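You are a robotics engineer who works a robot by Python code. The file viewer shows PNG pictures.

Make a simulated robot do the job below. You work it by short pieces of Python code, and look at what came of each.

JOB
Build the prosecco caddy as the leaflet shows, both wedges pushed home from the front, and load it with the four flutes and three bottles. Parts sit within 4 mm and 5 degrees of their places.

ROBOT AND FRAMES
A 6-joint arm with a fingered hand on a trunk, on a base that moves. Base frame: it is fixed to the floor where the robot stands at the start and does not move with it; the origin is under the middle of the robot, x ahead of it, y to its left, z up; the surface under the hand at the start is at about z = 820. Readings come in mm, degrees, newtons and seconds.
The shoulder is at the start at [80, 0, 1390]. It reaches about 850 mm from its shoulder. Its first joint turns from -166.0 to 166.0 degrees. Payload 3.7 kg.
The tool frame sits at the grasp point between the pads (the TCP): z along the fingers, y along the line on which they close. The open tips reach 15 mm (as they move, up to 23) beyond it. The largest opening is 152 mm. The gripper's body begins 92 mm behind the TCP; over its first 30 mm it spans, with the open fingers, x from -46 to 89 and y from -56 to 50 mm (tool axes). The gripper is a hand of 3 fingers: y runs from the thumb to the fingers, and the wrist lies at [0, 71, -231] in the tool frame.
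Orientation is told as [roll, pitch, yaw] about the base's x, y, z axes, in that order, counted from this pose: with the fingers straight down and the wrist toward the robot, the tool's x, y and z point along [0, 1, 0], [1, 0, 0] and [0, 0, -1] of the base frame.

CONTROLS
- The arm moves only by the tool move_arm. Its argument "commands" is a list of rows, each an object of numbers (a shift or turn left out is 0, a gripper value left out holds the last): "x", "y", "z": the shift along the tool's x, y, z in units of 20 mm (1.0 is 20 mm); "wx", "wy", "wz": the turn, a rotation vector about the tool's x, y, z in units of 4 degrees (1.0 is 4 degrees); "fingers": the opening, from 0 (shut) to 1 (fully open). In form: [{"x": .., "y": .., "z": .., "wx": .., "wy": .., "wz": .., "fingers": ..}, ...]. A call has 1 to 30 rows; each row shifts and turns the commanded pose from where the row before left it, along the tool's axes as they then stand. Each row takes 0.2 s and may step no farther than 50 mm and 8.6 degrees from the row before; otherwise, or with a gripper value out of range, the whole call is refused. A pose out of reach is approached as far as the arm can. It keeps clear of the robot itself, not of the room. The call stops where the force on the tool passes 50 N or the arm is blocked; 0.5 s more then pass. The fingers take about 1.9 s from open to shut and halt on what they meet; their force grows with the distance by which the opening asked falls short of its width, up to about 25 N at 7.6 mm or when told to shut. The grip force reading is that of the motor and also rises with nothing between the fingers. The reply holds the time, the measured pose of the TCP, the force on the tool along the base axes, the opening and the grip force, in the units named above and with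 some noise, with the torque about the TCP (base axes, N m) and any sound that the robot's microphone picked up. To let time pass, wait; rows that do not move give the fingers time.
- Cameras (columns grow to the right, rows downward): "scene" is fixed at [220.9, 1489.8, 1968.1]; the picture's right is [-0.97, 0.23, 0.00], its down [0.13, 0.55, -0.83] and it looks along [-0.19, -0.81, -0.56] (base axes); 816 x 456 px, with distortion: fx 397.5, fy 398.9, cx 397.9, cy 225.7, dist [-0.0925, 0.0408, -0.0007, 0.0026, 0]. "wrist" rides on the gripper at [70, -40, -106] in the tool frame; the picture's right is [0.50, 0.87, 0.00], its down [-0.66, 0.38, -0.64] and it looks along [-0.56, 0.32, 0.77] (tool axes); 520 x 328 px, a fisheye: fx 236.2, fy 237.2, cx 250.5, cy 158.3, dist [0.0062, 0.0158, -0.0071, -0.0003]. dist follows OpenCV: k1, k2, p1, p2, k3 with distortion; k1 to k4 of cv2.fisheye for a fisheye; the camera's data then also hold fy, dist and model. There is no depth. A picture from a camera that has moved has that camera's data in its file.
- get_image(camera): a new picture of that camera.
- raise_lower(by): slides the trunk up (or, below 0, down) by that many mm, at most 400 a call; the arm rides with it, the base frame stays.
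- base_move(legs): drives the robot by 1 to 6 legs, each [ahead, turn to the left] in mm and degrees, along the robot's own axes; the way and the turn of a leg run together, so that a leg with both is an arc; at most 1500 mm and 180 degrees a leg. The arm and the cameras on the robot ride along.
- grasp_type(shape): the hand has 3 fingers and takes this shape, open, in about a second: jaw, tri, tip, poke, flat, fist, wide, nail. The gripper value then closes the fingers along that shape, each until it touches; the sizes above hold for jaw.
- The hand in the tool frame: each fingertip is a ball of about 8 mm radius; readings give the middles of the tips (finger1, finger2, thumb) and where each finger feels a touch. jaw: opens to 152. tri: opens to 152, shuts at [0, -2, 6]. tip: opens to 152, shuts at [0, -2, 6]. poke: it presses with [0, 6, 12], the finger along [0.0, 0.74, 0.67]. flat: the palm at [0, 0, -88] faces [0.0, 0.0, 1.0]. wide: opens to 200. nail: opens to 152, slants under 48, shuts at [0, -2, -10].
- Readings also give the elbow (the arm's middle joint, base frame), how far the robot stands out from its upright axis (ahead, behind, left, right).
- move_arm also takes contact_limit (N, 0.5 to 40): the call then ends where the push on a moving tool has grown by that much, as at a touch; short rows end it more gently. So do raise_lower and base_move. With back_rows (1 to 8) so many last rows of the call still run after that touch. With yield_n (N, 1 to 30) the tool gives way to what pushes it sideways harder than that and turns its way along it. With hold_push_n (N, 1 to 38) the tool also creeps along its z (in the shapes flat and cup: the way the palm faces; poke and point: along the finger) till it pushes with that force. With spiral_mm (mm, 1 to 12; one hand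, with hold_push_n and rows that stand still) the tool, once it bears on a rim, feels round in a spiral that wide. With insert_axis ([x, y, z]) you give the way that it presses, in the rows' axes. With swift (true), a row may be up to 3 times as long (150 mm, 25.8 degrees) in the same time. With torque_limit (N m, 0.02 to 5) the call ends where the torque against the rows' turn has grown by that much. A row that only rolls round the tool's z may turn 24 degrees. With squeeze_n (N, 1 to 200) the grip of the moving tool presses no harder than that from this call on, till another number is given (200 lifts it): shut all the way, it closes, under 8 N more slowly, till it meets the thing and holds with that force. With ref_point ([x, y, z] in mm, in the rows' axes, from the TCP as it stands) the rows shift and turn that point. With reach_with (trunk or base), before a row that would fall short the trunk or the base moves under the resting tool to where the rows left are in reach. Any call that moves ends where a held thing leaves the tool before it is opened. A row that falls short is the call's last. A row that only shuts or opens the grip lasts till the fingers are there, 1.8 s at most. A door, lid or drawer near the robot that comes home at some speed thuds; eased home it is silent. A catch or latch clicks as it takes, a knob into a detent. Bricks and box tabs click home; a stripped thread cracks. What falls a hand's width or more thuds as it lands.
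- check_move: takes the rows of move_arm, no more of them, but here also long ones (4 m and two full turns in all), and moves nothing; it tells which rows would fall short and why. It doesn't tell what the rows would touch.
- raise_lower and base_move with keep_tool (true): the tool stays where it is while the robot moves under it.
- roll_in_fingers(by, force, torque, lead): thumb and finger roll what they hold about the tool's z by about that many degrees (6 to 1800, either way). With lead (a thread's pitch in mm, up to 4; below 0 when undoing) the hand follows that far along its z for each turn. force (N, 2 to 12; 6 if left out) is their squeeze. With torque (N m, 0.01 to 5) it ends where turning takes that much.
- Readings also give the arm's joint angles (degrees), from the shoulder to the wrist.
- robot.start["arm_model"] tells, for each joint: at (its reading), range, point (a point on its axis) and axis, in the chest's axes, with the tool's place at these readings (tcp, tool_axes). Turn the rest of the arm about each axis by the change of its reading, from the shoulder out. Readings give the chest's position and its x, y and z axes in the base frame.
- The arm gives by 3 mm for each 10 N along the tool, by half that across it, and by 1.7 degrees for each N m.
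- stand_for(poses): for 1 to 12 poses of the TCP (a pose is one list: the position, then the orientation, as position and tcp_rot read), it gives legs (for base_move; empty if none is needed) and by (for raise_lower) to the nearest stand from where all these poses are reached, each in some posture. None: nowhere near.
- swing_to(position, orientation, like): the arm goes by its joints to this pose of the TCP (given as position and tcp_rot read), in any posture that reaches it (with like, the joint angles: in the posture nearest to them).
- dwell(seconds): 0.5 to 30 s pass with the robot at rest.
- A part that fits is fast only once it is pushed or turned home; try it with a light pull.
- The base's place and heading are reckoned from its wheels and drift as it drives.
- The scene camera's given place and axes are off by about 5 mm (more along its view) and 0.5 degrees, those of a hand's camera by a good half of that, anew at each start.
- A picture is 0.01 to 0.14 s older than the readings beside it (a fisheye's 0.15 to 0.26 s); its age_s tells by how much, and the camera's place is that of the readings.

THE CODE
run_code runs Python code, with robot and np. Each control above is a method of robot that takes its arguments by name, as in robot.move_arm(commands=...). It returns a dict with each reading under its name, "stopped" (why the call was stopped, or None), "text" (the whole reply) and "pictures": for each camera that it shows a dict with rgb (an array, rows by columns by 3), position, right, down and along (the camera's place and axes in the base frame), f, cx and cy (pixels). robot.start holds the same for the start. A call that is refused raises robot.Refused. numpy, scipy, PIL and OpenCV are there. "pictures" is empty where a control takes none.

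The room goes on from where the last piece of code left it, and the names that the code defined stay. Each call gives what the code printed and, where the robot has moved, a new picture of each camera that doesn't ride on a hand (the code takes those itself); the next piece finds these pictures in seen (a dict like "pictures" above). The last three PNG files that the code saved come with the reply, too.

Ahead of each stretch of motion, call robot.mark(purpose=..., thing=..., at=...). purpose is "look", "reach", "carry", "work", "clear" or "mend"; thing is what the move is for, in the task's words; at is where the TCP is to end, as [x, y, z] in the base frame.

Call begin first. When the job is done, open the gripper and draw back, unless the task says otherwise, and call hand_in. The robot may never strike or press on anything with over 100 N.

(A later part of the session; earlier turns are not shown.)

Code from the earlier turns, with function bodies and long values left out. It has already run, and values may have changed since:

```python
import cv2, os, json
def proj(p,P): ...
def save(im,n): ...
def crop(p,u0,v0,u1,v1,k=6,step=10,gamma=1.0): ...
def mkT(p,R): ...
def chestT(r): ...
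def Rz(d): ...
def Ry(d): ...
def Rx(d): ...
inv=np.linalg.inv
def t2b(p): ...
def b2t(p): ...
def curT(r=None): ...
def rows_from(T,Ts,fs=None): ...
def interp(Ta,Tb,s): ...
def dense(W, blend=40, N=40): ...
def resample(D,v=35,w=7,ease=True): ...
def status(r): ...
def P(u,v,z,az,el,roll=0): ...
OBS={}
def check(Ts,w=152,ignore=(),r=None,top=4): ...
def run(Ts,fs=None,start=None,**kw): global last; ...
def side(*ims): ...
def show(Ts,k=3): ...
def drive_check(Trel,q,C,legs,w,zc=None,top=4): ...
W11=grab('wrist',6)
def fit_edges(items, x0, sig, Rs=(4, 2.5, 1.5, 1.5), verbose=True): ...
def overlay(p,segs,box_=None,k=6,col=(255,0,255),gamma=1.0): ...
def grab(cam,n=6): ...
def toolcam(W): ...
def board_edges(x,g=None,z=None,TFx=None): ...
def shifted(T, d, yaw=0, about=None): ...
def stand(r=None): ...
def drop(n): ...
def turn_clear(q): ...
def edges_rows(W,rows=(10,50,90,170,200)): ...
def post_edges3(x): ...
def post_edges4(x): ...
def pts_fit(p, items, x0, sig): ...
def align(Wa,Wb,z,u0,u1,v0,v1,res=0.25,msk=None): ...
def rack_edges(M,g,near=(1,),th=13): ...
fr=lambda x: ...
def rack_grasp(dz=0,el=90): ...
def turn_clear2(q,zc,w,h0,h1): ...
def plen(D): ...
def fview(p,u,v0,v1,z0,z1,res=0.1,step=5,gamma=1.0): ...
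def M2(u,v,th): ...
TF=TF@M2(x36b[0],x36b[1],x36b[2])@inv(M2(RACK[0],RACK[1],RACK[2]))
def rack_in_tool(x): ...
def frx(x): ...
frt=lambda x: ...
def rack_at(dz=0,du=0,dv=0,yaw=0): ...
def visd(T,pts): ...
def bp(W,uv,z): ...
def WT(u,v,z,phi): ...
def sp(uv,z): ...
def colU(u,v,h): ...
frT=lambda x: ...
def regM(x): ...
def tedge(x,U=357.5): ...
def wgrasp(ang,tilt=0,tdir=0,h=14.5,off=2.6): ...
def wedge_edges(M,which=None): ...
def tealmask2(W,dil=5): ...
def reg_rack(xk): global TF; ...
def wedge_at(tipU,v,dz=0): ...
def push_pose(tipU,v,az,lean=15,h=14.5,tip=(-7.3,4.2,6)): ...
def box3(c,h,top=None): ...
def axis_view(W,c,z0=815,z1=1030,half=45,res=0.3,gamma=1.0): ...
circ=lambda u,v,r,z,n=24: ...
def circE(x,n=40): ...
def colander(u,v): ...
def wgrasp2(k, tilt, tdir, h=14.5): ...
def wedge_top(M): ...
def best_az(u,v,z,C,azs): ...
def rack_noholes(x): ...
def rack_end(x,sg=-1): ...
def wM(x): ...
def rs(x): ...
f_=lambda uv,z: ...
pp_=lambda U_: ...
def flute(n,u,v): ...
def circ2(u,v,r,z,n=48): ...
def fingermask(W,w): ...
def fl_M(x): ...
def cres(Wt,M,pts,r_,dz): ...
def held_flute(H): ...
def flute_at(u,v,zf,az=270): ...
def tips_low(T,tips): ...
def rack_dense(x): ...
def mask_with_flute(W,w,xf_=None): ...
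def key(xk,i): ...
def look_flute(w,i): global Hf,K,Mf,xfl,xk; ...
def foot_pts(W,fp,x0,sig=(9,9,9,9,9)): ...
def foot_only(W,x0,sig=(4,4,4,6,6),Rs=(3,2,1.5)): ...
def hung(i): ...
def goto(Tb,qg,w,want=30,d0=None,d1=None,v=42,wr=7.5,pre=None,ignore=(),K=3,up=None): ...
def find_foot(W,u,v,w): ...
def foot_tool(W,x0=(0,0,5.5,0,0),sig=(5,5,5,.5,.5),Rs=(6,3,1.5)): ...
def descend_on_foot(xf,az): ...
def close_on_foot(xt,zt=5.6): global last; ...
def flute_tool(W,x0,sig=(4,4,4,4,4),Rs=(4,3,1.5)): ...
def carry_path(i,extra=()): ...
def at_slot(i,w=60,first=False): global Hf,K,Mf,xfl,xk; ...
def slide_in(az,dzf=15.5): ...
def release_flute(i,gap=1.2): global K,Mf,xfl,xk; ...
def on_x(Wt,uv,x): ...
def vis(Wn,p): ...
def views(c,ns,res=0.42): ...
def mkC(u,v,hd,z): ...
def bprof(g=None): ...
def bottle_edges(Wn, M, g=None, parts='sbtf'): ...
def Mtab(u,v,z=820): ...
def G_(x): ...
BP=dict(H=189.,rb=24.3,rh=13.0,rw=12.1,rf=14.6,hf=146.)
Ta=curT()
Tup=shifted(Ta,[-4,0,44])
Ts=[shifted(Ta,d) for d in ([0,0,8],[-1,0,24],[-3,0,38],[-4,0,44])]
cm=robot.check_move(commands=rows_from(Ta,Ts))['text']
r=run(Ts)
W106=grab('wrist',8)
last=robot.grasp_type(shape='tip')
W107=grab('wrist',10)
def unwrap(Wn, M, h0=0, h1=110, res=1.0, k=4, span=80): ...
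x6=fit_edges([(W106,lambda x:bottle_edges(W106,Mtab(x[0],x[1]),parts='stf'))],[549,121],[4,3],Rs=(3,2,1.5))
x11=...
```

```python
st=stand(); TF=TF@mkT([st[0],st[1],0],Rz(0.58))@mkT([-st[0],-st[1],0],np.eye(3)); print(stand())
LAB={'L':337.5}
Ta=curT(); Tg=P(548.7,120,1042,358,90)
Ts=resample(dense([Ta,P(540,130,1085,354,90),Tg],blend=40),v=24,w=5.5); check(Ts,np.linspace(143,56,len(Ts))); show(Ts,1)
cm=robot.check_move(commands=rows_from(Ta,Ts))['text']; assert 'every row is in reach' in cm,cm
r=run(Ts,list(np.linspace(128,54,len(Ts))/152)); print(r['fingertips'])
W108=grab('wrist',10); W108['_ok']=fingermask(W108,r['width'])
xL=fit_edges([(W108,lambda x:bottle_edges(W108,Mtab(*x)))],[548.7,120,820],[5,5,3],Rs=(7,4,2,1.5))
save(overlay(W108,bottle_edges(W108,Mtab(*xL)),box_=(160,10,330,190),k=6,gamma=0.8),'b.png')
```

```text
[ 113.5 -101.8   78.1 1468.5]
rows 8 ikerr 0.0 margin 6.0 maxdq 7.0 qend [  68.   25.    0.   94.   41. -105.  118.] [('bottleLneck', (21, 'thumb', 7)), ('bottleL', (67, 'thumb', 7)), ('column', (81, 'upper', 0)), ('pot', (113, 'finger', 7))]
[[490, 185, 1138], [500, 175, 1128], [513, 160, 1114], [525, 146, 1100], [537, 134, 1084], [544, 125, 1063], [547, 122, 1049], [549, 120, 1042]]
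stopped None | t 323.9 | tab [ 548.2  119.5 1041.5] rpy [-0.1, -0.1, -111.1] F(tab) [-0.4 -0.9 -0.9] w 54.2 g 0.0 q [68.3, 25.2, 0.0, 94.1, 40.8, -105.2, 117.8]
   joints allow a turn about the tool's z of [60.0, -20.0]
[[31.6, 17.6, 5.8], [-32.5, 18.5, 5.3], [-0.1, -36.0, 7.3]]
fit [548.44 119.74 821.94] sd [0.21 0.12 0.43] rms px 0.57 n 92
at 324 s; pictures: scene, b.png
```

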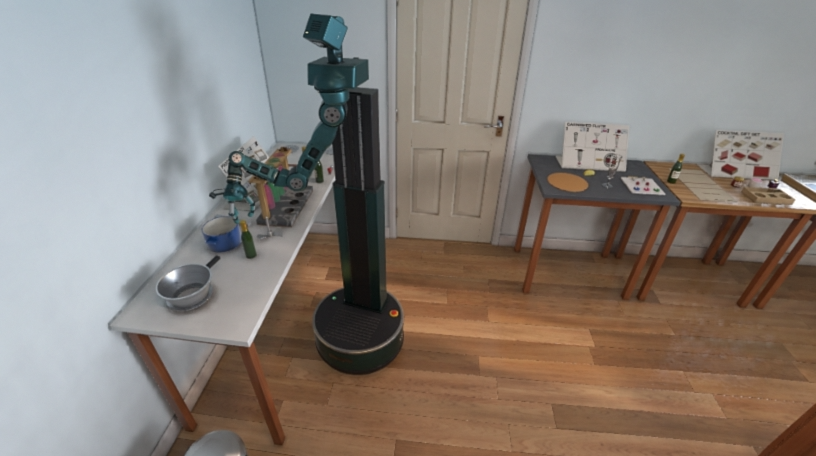

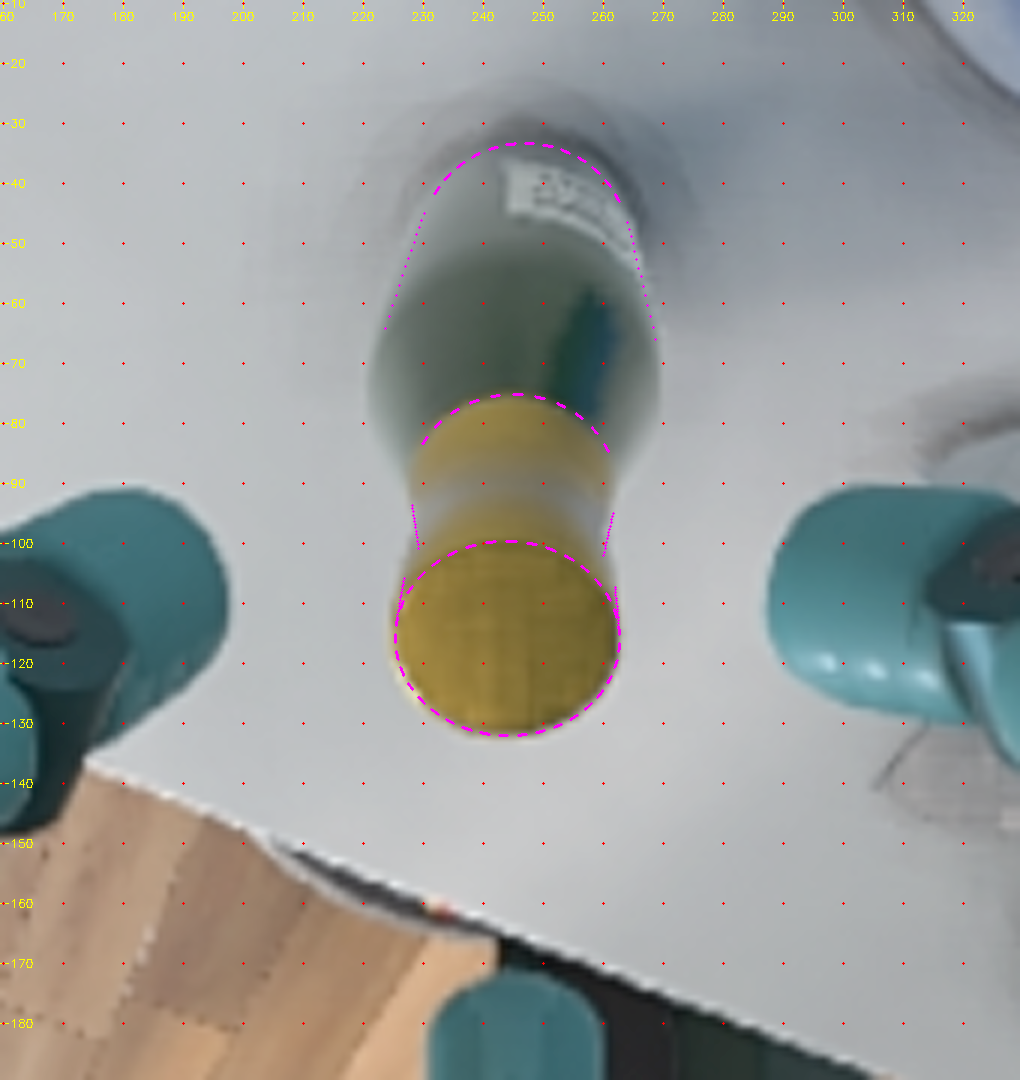

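```python
def bt_M(x): return mkT(x[:3],Rx(x[3])@Ry(x[4]))@mkT([0,0,BP['H']],Rx(180))   # x: middle of the bottle's top in the tool frame, two tilts
def bottle_tool(Wn,w_,x0,sig=(4,4,4,3,3),Rs=(5,3,1.5),parts='sbtf'):
    Wt=toolcam(Wn); Wt['_ok']=fingermask(Wn,w_); f=lambda x:bottle_edges(Wt,bt_M(x),parts=parts)
    return fit_edges([(Wt,f)],x0,sig,Rs=Rs),Wt,f
def descend_on_neck(xb_,az,w0=54):
    Ta=curT(); G=P(xb_[0],xb_[1],993.5,az,90)@mkT([-0.5,0.8,0],np.eye(3)); G1=shifted(G,[0,0,24])
    Ts=[interp(Ta,G1,0.35),G1,shifted(G,[0,0,8]),shifted(G,[0,0,1.5]),G]
    cm=robot.check_move(commands=rows_from(Ta,Ts))['text']; assert 'every row is in reach' in cm,cm
    r=run(Ts,list(np.linspace(w0-2,36,5)/152)); print(r['fingertips']); return grab('wrist',10)
W109=descend_on_neck(xL,358)
xbt,Wt,f=bottle_tool(W109,36,[0.5,-0.8,-16,0,0])
save(overlay(Wt,f(xbt),box_=(160,20,330,220),k=5,gamma=0.8),'b.png'); save(unwrap(W109,curT()@bt_M(xbt)) if False else unwrap(W109,Mtab(*b2t((curT()@bt_M(xbt))[:3,3]))),'a.png')
```

```text
stopped None | t 325.4 | tab [548.2 119.8 993.9] rpy [-0.1, -0.1, -111.1] F(tab) [-0.2 -0.5  0.3] w 38.3 g 4.8 q [68.2, 22.8, 0.0, 87.2, 39.5, -98.0, 111.7]
   joints allow a turn about the tool's z of [60.0, -30.0]
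[[21.0, 11.7, 5.3], [-20.2, 10.7, 5.4], [0.0, -26.2, 5.4]]
fit [ -0.21  -0.58 -14.87   0.16   0.07] sd [0.28 0.17 0.4  0.08 0.15] rms px 0.64 n 74
at 325 s; pictures: scene, b.png, a.png
```

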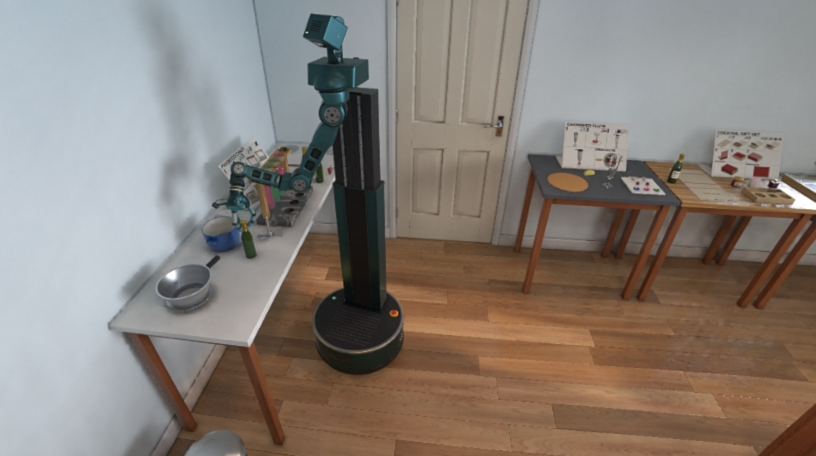

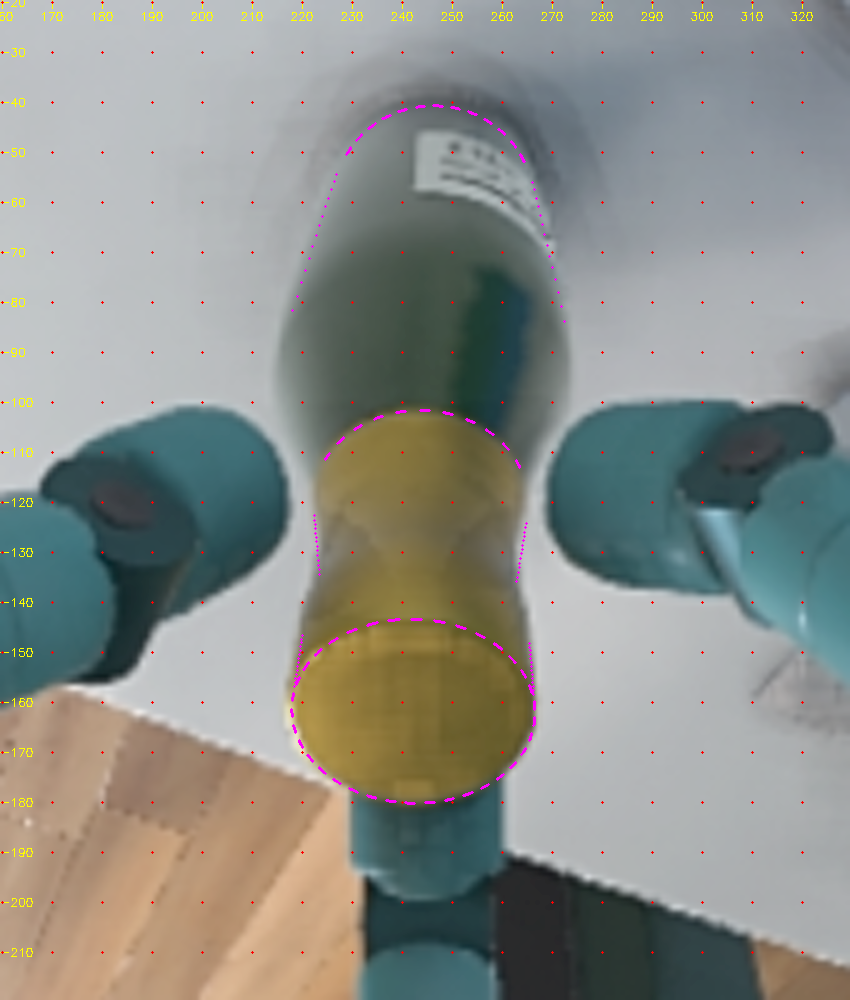

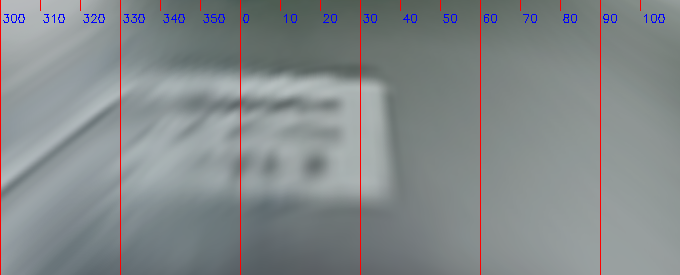

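```python
robot.mark(purpose='work',thing='left bottle: turn its label so that it will face the front, as in the leaflet',at=curT()[:3,3].round(0).tolist())
t0=last['time_s']
last=robot.roll_in_fingers(by=50,force=6); print(last['text']); status(last)
W110=grab('wrist',10); xbt,Wt,f=bottle_tool(W110,30,xbt)
save(overlay(Wt,f(xbt),box_=(160,20,330,220),k=5,gamma=0.8),'b.png'); save(unwrap(W110,Mtab(*b2t((curT()@bt_M(xbt))[:3,3]))),'a.png')
```

```text
time_s: 338.5
position: [553.7, -61.2, 994.0]
tcp_rot: [-0.2, 0.2, -111.3]
wrist_force: [0.0, 1.1, -0.1]
mean force: [0.22, -0.07, -0.29]
ft_torque: [-0.01, 0.0, 0.02]
width: 32.7
grip_force: 0.1
shape: tip
fingertips: [[21.6, 11.8, 5.7], [-21.3, 12.0, 6.6], [0.0, -25.2, 6.3]]
joint angles: [68.3, 23.0, 0.0, 86.9, 39.7, -98.0, 111.8]
elbow: [273.9, -87.7, 1168.6]
trunk travel left (down, up): [-830.0, 10.0]
robot x, y, heading: [70.8, -129.7, 58.7]
stands out: [381.0, 268.0, 304.0, 468.0]
chest position: [69.2, -128.1, 1468.5]
chest axes: [[0.5174, 0.8558, 0.0], [-0.8558, 0.5174, 0.0001], [0.0001, -0.0001, 1.0]]
fingers rolled: 50.0
strokes: 2
stopped None | t 338.5 | tab [548.8 121.1 994. ] rpy [-0.2, 0.2, -111.3] F(tab) [-0.4  1.  -0.1] w 32.7 g 0.1 q [68.3, 23.0, 0.0, 86.9, 39.7, -98.0, 111.8]
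   mean force [0.22, -0.07, -0.29]
   fingers rolled 50.0
   strokes 2
fit [ -1.17   0.03 -14.09   0.55   1.16] sd [0.26 0.15 0.36 0.08 0.1 ] rms px 0.57 n 73
at 339 s; pictures: scene, b.png, a.png
```

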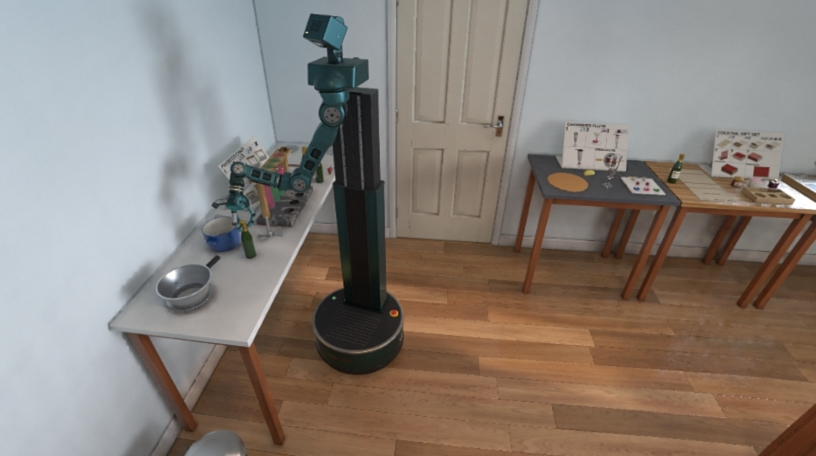

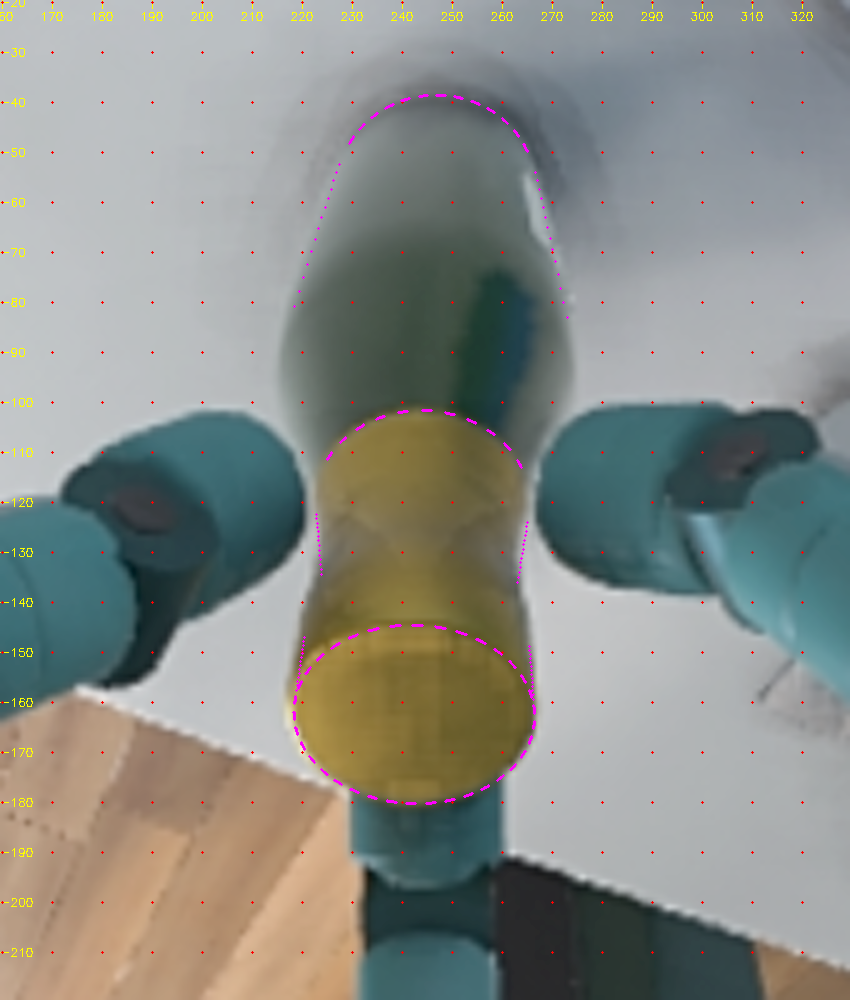

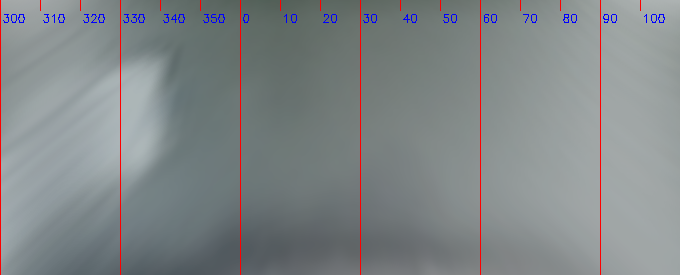

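```python
def azof(T=None):
    Tt=inv(TF)@(curT() if T is None else T); return np.degrees(np.arctan2(Tt[1,0],Tt[0,0]))%360
def turn_path(Ta,d,ctr,step=8.0):
    n=int(np.ceil(abs(d)/step))+1; s=np.r_[0.5,np.ones(n-2),0.5].cumsum(); s/=s[-1]
    return [shifted(Ta,[0,0,0],d*k,about=ctr) for k in s]
Ta=curT(); ctr=b2t((Ta@[0,-0.5,6,1])[:3]); print(azof(),ctr.round(1))
Ts=turn_path(Ta,-55,ctr); check(Ts,26,ignore=('bottleL','bottleLneck'))
cm=robot.check_move(commands=rows_from(Ta,Ts))['text']; assert 'every row is in reach' in cm,cm
last=robot.move_arm(commands=[{'fingers':12/152},{}],squeeze_n=18); status(last); print(last['fingertips'])
assert len(last.get('touch',[]))==3
r=run(Ts,start=Ta,torque_limit=0.6); print(r['fingertips'],r['ft_torque'],azof())
W111=grab('wrist',10); xbt,Wt,f=bottle_tool(W111,26,[0,-0.5,-15,0,0])
save(overlay(Wt,f(xbt),box_=(160,20,330,220),k=5,gamma=0.8),'b.png'); save(unwrap(W111,Mtab(*b2t((curT()@bt_M(xbt))[:3,3]))),'a.png')
```

```text
357.93496173236736 [548.8 121.6 988. ]
rows 8 ikerr 0.0 margin 8.0 maxdq 8.0 qend [ 62.  15.   0. 100.  11. -76. 164.] [('column', (81, 'upper', 0)), ('pot', (96, 'fingermid', 0)), ('colhandle', (114, 'thumb', 4)), ('pothandle', (127, 'thumbmid', 7))]
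stopped None | t 339.9 | tab [548.6 120.5 993.1] rpy [-0.2, 0.2, -111.1] F(tab) [-0.4  0.1  0.7] w 26.3 g 12.9 q [68.3, 22.9, 0.0, 86.8, 39.7, -97.9, 111.7]
   mean force [0.1, 0.21, -0.04]
   touch [[11.7, 7.4, 4.5], [-12.8, 7.7, 6.0], [0.1, -13.4, 4.9]]
   joints allow a turn about the tool's z of [60.0, -30.0]
[[16.0, 8.7, 5.0], [-16.8, 9.5, 5.0], [-0.5, -18.6, 5.0]]
stopped None | t 342.0 | tab [548.5 120.9 993.5] rpy [-0.2, 0.6, -166.4] F(tab) [-0.4  0.3 -0.2] w 26.2 g 12.4 q [61.9, 14.6, 0.0, 99.9, 11.3, -75.3, 164.5]
   touch [[11.1, 6.8, 5.0], [-12.1, 6.7, 6.2], [0.3, -14.1, 6.2]]
   joints allow a turn about the tool's z of [0.0, -80.0]
[[16.0, 8.7, 5.0], [-16.8, 9.5, 5.0], [-0.5, -18.6, 5.0]] [-0.01, 0.0, 0.01] 302.83635796457753
fit [ -1.42   0.66 -13.72   0.81   1.02] sd [0.34 0.15 0.52 0.09 0.14] rms px 0.55 n 61
at 342 s; pictures: scene, b.png, a.png
```

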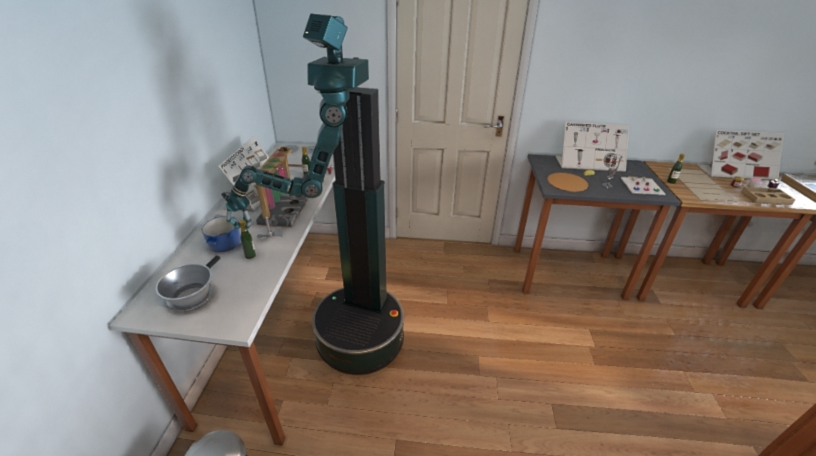

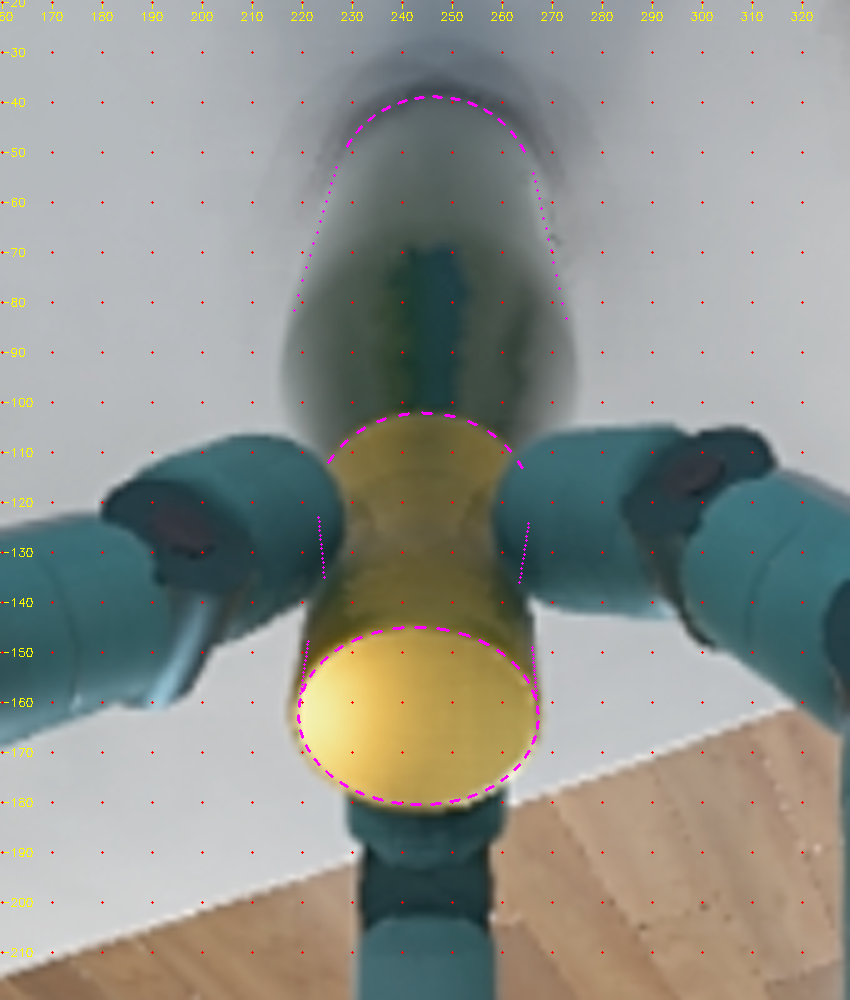

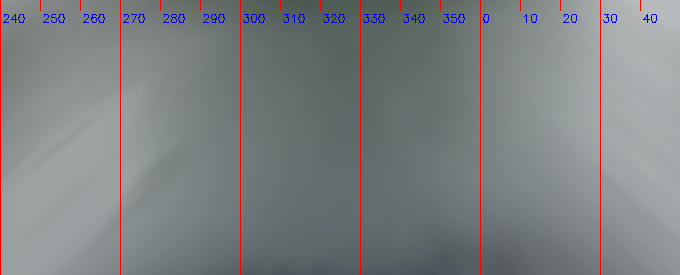

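```python
def enh(Wn,box_,k=16,lo=90,hi=190):
    W2=dict(Wn); W2['rgb']=np.clip((Wn['rgb'].astype(float)-lo)/(hi-lo)*255,0,255).astype(np.uint8); return W2
def label_lines(M,azs):
    return [((M@[BP['rb']*np.cos(t),BP['rb']*np.sin(t),37,1])[:3],(M@[BP['rb']*np.cos(t),BP['rb']*np.sin(t),83,1])[:3],5) for t in np.radians(azs)]
ims=[]
for Wn,w_,azs in ((W109,36,[34]),(W110,30,[335,345,355]),(W111,26,[270,280,290])):
    xx=fit_edges([(dict(Wn,_ok=fingermask(Wn,w_)),lambda x:bottle_edges(Wn,Mtab(*x),parts='stf'))],[548.6,120,820],[3,3,2],Rs=(3,1.5))
    ims.append(overlay(enh(Wn,None),label_lines(Mtab(*xx),azs),box_=(238,35,280,85),k=13))
save(side(*ims),'a.png')
S=grab('scene',10); uv=proj(S,t2b([548.6,120,900])[None])[0].astype(int); save(crop(S,uv[0]-25,uv[1]-35,uv[0]+25,uv[1]+25,14,10,0.8),'b.png'); d=b2t(S['position'])-[548.6,120,880]; print(np.degrees(np.arctan2(d[1],d[0])))
```

```text
fit [547.47 121.2  820.09] sd [0.2  0.12 0.32] rms px 0.59 n 64
fit [549.28 122.05 822.54] sd [0.22 0.14 0.42] rms px 0.65 n 65
fit [549.72 120.48 822.04] sd [0.29 0.17 0.47] rms px 0.59 n 49
121.31761257135679
at 342 s; pictures: a.png, b.png
```

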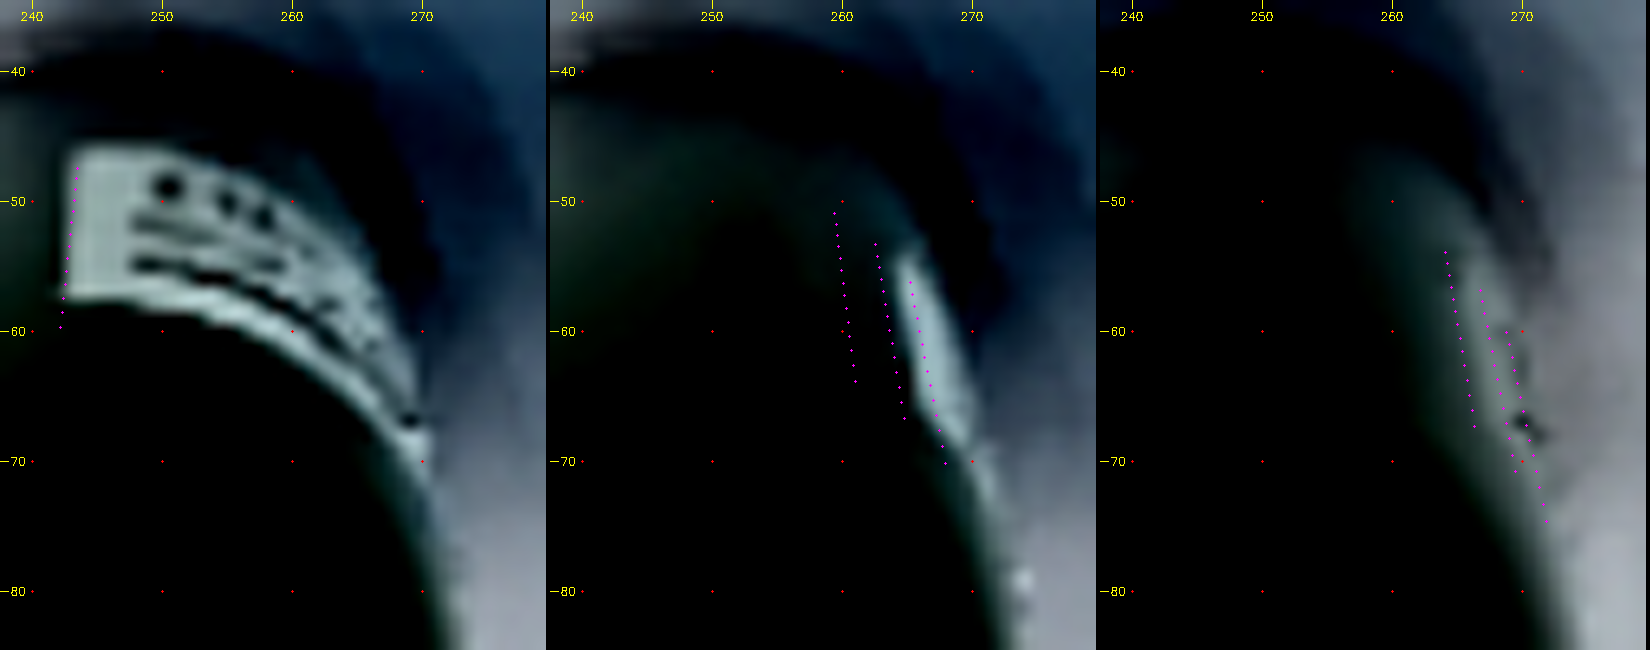

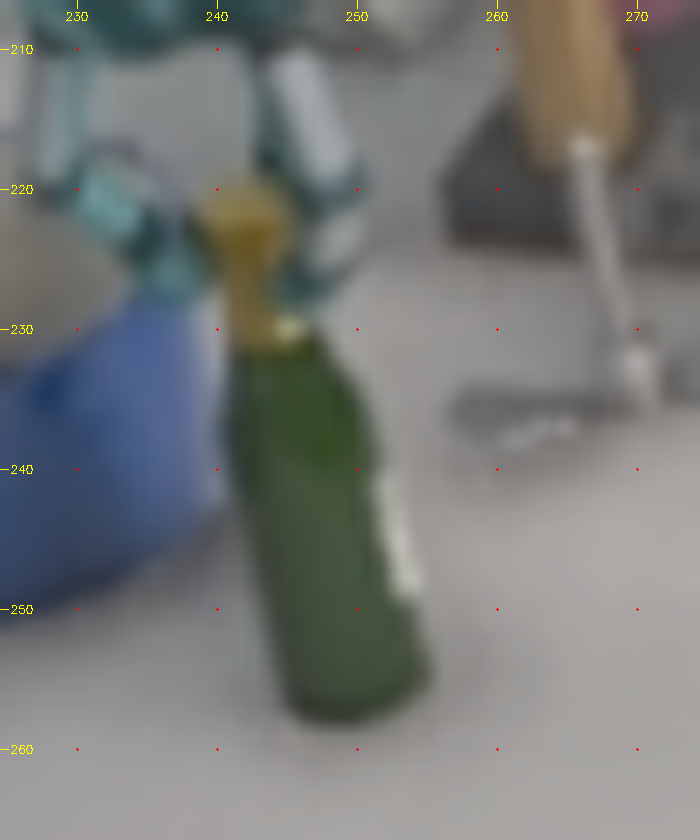

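```python
LAB['L']=228.5; AZP=329.
Ta=curT(); ctr=b2t((Ta@[0,-0.5,6,1])[:3]); d=(AZP+LAB['L']-180)-azof(); print(d)
Tt=turn_path(Ta,d,ctr,step=8.4); Ts=[Ta]+Tt; check(Ts,36,ignore=('bottleL','bottleLneck'))
# the lift that follows
G=Ts[-1]; cG=b2t(G[:3,3]); Up=[shifted(G,[0,0,z],a) for z,a in ((6,0),(20,-3),(42,-11),(66,-19),(90,-27),(110,-35),(124,-43),(130,-(LAB['L']-180)))]
qs=check(Ts+Up,26,ignore=('bottleL','bottleLneck')); print(qs[-9:].round(0))
cm=robot.check_move(commands=rows_from(Ta,Ts+Up))['text']; print(cm.split('\n')[0])
Hb=bt_M([0,-0.5,-15,0,0])
def held_bottle(H): return [((H@[0,0,z,1])[:3],r_,'bottle') for z,r_ in((24,24.5),(48,24.5),(72,24.5),(96,24.5),(120,21),(146,15))]+[((H@[18*np.cos(a),18*np.sin(a),6,1])[:3],6.5,'bottom') for a in np.linspace(0,2*np.pi,10,endpoint=False)]
HELD=held_bottle(Hb); keepL={k:OBS[k] for k in ('bottleL','bottleLneck')}; drop('bottleL')
C=chestT(last); C2=drive_check(inv(C)@Up[-1],qs[-1],C,[[-372,0]],26,top=6); print(b2t((C2@inv(C)@Up[-1])[:3,3]).round(0))
```

```text
74.66364203542247
rows 11 ikerr 0.0 margin 7.0 maxdq 9.0 qend [  69.   27.    0.   79.   43. -108.   95.] [('column', (81, 'upper', 0)), ('pot', (92, 'fingermid', 8)), ('colhandle', (110, 'thumb', 1)), ('pothandle', (118, 'fingermid', 10))]
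rows 19 ikerr 0.0 margin 6.0 maxdq 10.0 qend [  66.   28.    0.  110.   30. -105.  149.] [('column', (81, 'upper', 0)), ('pot', (95, 'fingermid', 7)), ('colhandle', (114, 'thumb', 2)), ('pothandle', (121, 'fingermid', 10))]
[[  69.   27.    0.   79.   43. -108.   95.]
 [  69.   27.    0.   80.   43. -109.   96.]
 [  69.   27.    0.   84.   43. -109.  101.]
 [  69.   27.    0.   90.   43. -108.  110.]
 [  69.   27.    0.   96.   42. -107.  120.]
 [  68.   27.    0.  101.   40. -107.  129.]
 [  68.   27.    0.  105.   37. -107.  137.]
 [  67.   28.    0.  108.   33. -106.  145.]
 [  66.   28.    0.  110.   30. -105.  149.]]
every row is in reach
drive end [  37. -465.   78.] [('rack', (17, 'bottle', 78)), ('paddleshaft', (24, 'bottom', 78)), ('wedgeL', (38, 'finger', 78)), ('postL', (43, 'bottle', 78)), ('hung0', (44, 'bottle', 78)), ('hung0foot', (45, 'bottle', 78))]
[ 472. -243. 1124.]
at 342 s; pictures: scene
```

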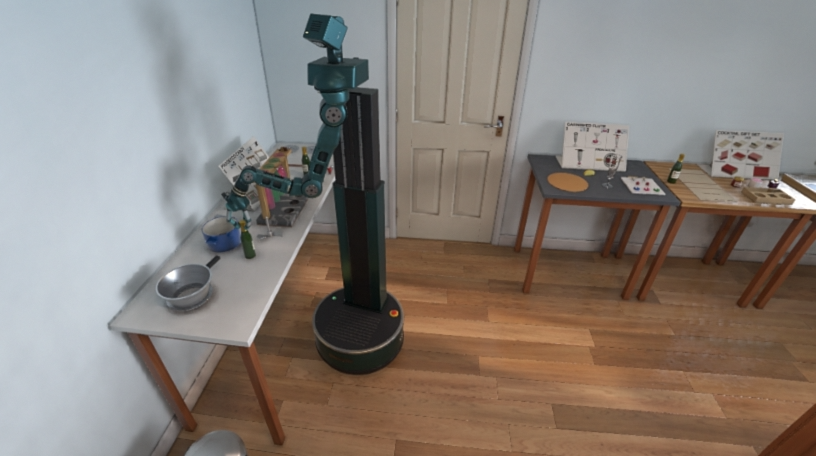

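```python
fs=[40/152]*(len(Ts)-1)+[34/152]
r=run(Ts,fs); print(r['fingertips'],azof())
W112=grab('wrist',10); xbt,Wt,f=bottle_tool(W112,34,[0,-0.5,-15,0,0],parts='stf')
save(overlay(Wt,f(xbt),box_=(160,20,330,220),k=5,gamma=0.8),'b.png')
```

```text
stopped None | t 346.3 | tab [549.1 119.7 993.9] rpy [-0.5, 0.7, -91.4] F(tab) [-0.3  0.9  0.6] w 31.4 g 0.8 q [68.6, 27.4, 0.0, 79.4, 42.7, -108.4, 95.3]
   touch [[12.5, 6.4, 5.7], None, [0.9, -15.1, 5.9]]
   joints allow a turn about the tool's z of [80.0, -10.0]
[[17.5, 11.1, 4.4], [-17.5, 10.0, 5.2], [0.2, -23.2, 6.5]] 17.840372254710974
fit [  2.94  -3.04 -15.06  -0.6    0.12] sd [0.26 0.14 0.38 0.09 0.18] rms px 0.5 n 67
at 346 s; pictures: scene, b.png
```

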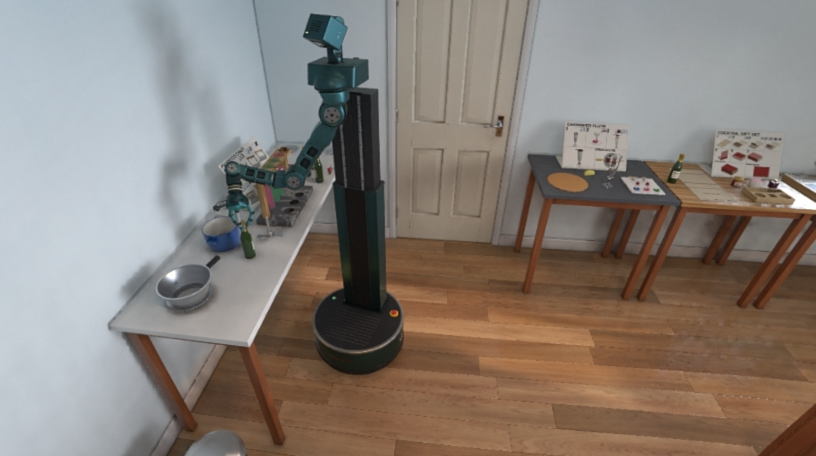

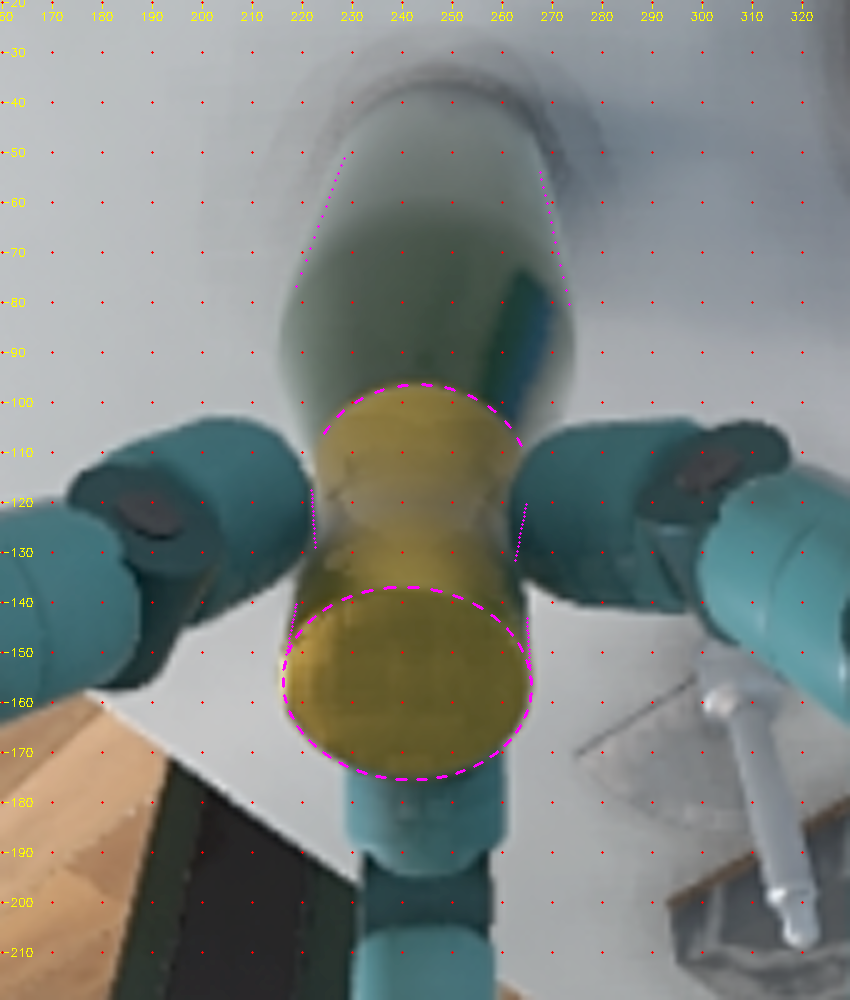

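```python
Ta=curT(); nk=b2t((Ta@bt_M(xbt)@[0,0,168,1])[:3]); print(nk.round(1))
G=P(nk[0],nk[1],993.5,azof(),90)@mkT([0,0.5,0],np.eye(3))
last=robot.move_arm(commands=rows_from(Ta,[G])+[{'fingers':12/152},{}],squeeze_n=18); status(last); print(last['fingertips'])
W113=grab('wrist',10); xbt,Wt,f=bottle_tool(W113,26,[0,-0.5,-15,0,0],parts='stf')
```

```text
[551.  123.3 988. ]
stopped None | t 347.4 | tab [551.4 123.3 992.6] rpy [0.0, -0.2, -91.5] F(tab) [-0.4 -0.6  0. ] w 28.7 g 12.3 q [67.9, 27.3, 0.0, 79.4, 41.6, -107.4, 95.2]
   mean force [-0.28, -0.14, 0.09]
   touch [[11.9, 6.4, 5.4], [-12.2, 7.3, 4.8], [-1.3, -15.1, 5.0]]
   joints allow a turn about the tool's z of [80.0, -10.0]
[[15.6, 9.3, 4.7], [-17.2, 9.8, 4.8], [0.2, -19.7, 4.9]]
fit [  1.15  -1.11 -17.6    0.25  -0.61] sd [0.27 0.14 0.38 0.09 0.18] rms px 0.51 n 64
at 347 s; pictures: scene
```

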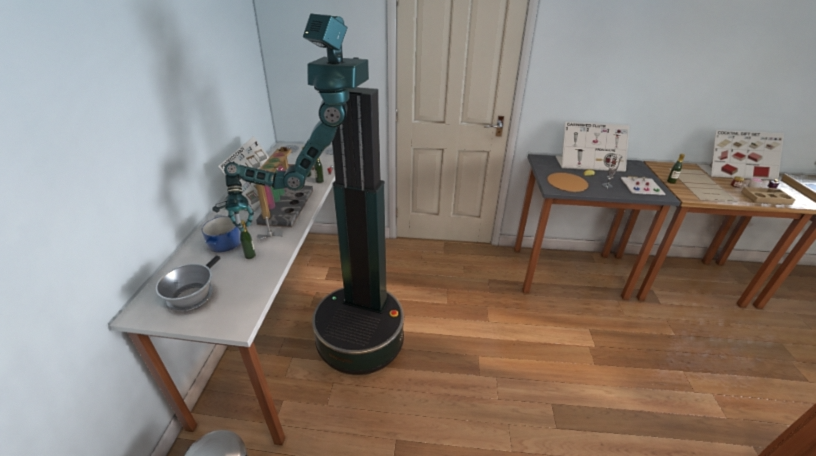

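```python
robot.mark(purpose='carry',thing='left bottle to the left pocket',at=t2b([483.4,-243.4,1010]).round(0).tolist())
G=curT(); Up=[shifted(G,[du,0,z],a) for du,z,a in ((0,5,0),(0,16,-2),(-1,22,-4))]
r=run(Up); print(r['fingertips'])
W114=grab('wrist',10); xbt,Wt,f=bottle_tool(W114,26,xbt,parts='stf')
save(overlay(Wt,f(xbt),box_=(160,20,330,220),k=5,gamma=0.8),'b.png')
```

```text
stopped None | t 348.5 | tab [ 549.3  124.9 1015.7] rpy [0.0, -0.3, -95.5] F(tab) [-0.3  0.9 -4.7] w 28.7 g 17.8 q [67.9, 27.1, 0.0, 84.8, 42.4, -108.8, 101.8]
   touch [[12.0, 6.1, 4.3], [-10.7, 6.9, 4.2], [-0.7, -14.9, 4.5]]
   joints allow a turn about the tool's z of [70.0, -10.0]
[[16.6, 8.6, 3.7], [-15.7, 8.6, 5.5], [0.2, -19.7, 4.9]]
fit [  1.03  -1.01 -17.66   0.42  -0.15] sd [0.28 0.15 0.4  0.1  0.17] rms px 0.43 n 65
at 348 s; pictures: scene, b.png
```

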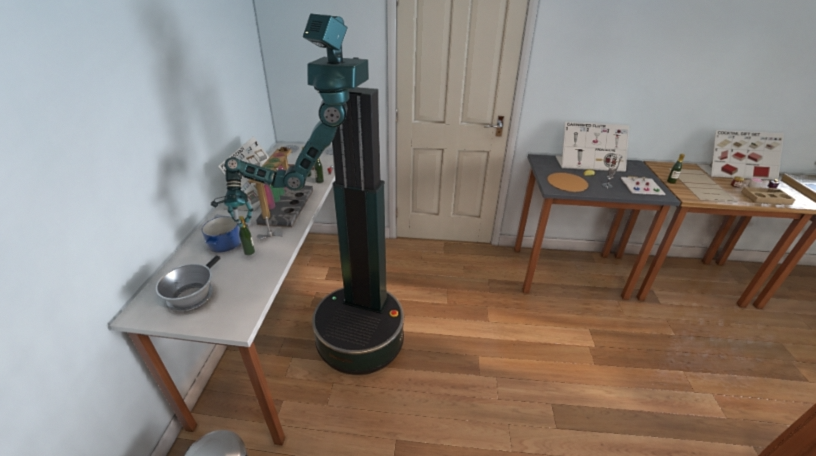

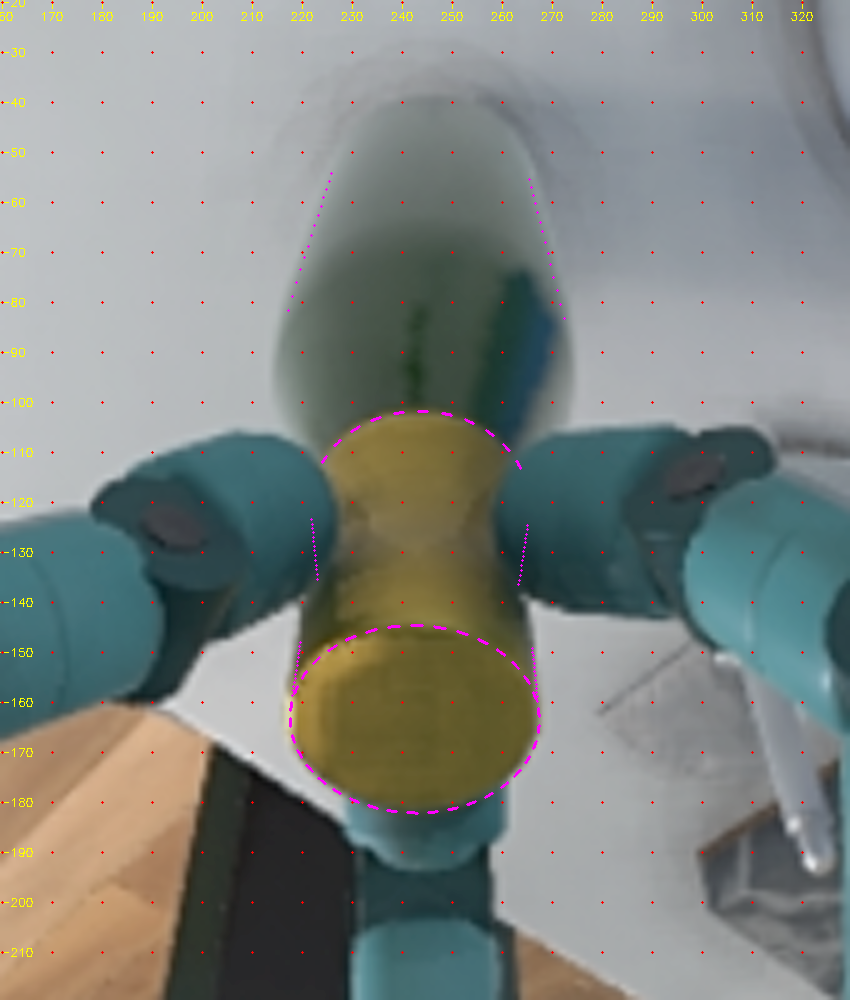

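```python
Hb=bt_M(xbt); HELD=held_bottle(Hb); Ta=curT(); AZG=azof(G); AZP=(AZG+360-(LAB['L']-180))%360; print(AZG,AZP)
Te=P(534,122,1124,AZP,90)
Ts=resample(dense([Ta,Te]),v=22,w=7.5); qs=check(Ts,26)
C=chestT(last); C2=drive_check(inv(C)@Te,qs[-1],C,[[-372,0]],26,top=5); print(b2t((C2@inv(C)@Te)[:3,3]).round(0))
cm=robot.check_move(commands=rows_from(Ta,Ts))['text']; assert 'every row is in reach' in cm,cm
r=run(Ts); assert not r['stopped'] and np.linalg.norm(np.array(r['position'])-Te[:3,3])<5
W115=grab('wrist',8); xbt,Wt,f=bottle_tool(W115,26,xbt,parts='stf'); assert xbt[2]<-13
last=robot.base_move(legs=[[-372,0]]); status(last); print(stand())
W116=grab('wrist',10); xbt,Wt,f=bottle_tool(W116,26,xbt,parts='stf')
save(overlay(W116,board_edges([0,0,0])+rack_dense([575.1,-326.8,-90,1080.5]),box_=(0,0,520,300),k=3,gamma=0.7),'b.png')
```

```text
17.734263599248806 329.23426359924883
rows 8 ikerr 0.0 margin 7.0 maxdq 8.0 qend [  65.   26.    0.  114.   29. -107.  151.] [('table', (30, 'bottom', 0)), ('column', (81, 'upper', 0)), ('paddle', (85, 'bottom', 0)), ('colhandle', (88, 'bottle', 0))]
drive end [  37. -465.   78.] [('paddleshaft', (28, 'bottom', 78)), ('rack', (31, 'bottle', 78)), ('wedgeL', (51, 'bottle', 78)), ('postL', (57, 'bottle', 78)), ('hung0foot', (58, 'bottle', 78))]
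[ 457. -242. 1124.]
stopped None | t 350.6 | tab [ 533.   119.4 1125.2] rpy [-0.1, 0.0, -140.1] F(tab) [-0.3  0.1 -3.8] w 28.8 g 18.0 q [65.4, 25.8, 0.0, 114.1, 29.2, -107.5, 150.7]
   touch [[12.2, 6.2, 4.7], [-10.8, 7.6, 4.9], [-0.8, -15.0, 5.4]]
   joints allow a turn about the tool's z of [30.0, -20.0]
fit [  1.11  -1.41 -18.7    0.25   0.87] sd [0.25 0.13 0.33 0.08 0.15] rms px 0.37 n 69
stopped None | t 353.5 | tab [ 457.6 -241.  1124.6] rpy [-0.1, 0.2, -139.7] F(tab) [-0.2 -0.5 -4.2] w 28.5 g 17.8 q [65.5, 25.8, 0.0, 114.1, 29.5, -107.4, 150.6]
   touch [[11.8, 5.3, 5.1], [-11.6, 7.2, 4.9], [-1.1, -15.5, 5.2]]
[  38.9 -464.4   78.3 1468.8]
fit [  0.22  -1.17 -17.36   0.46   1.2 ] sd [0.3  0.14 0.42 0.1  0.17] rms px 0.48 n 68
at 354 s; pictures: scene, b.png
```

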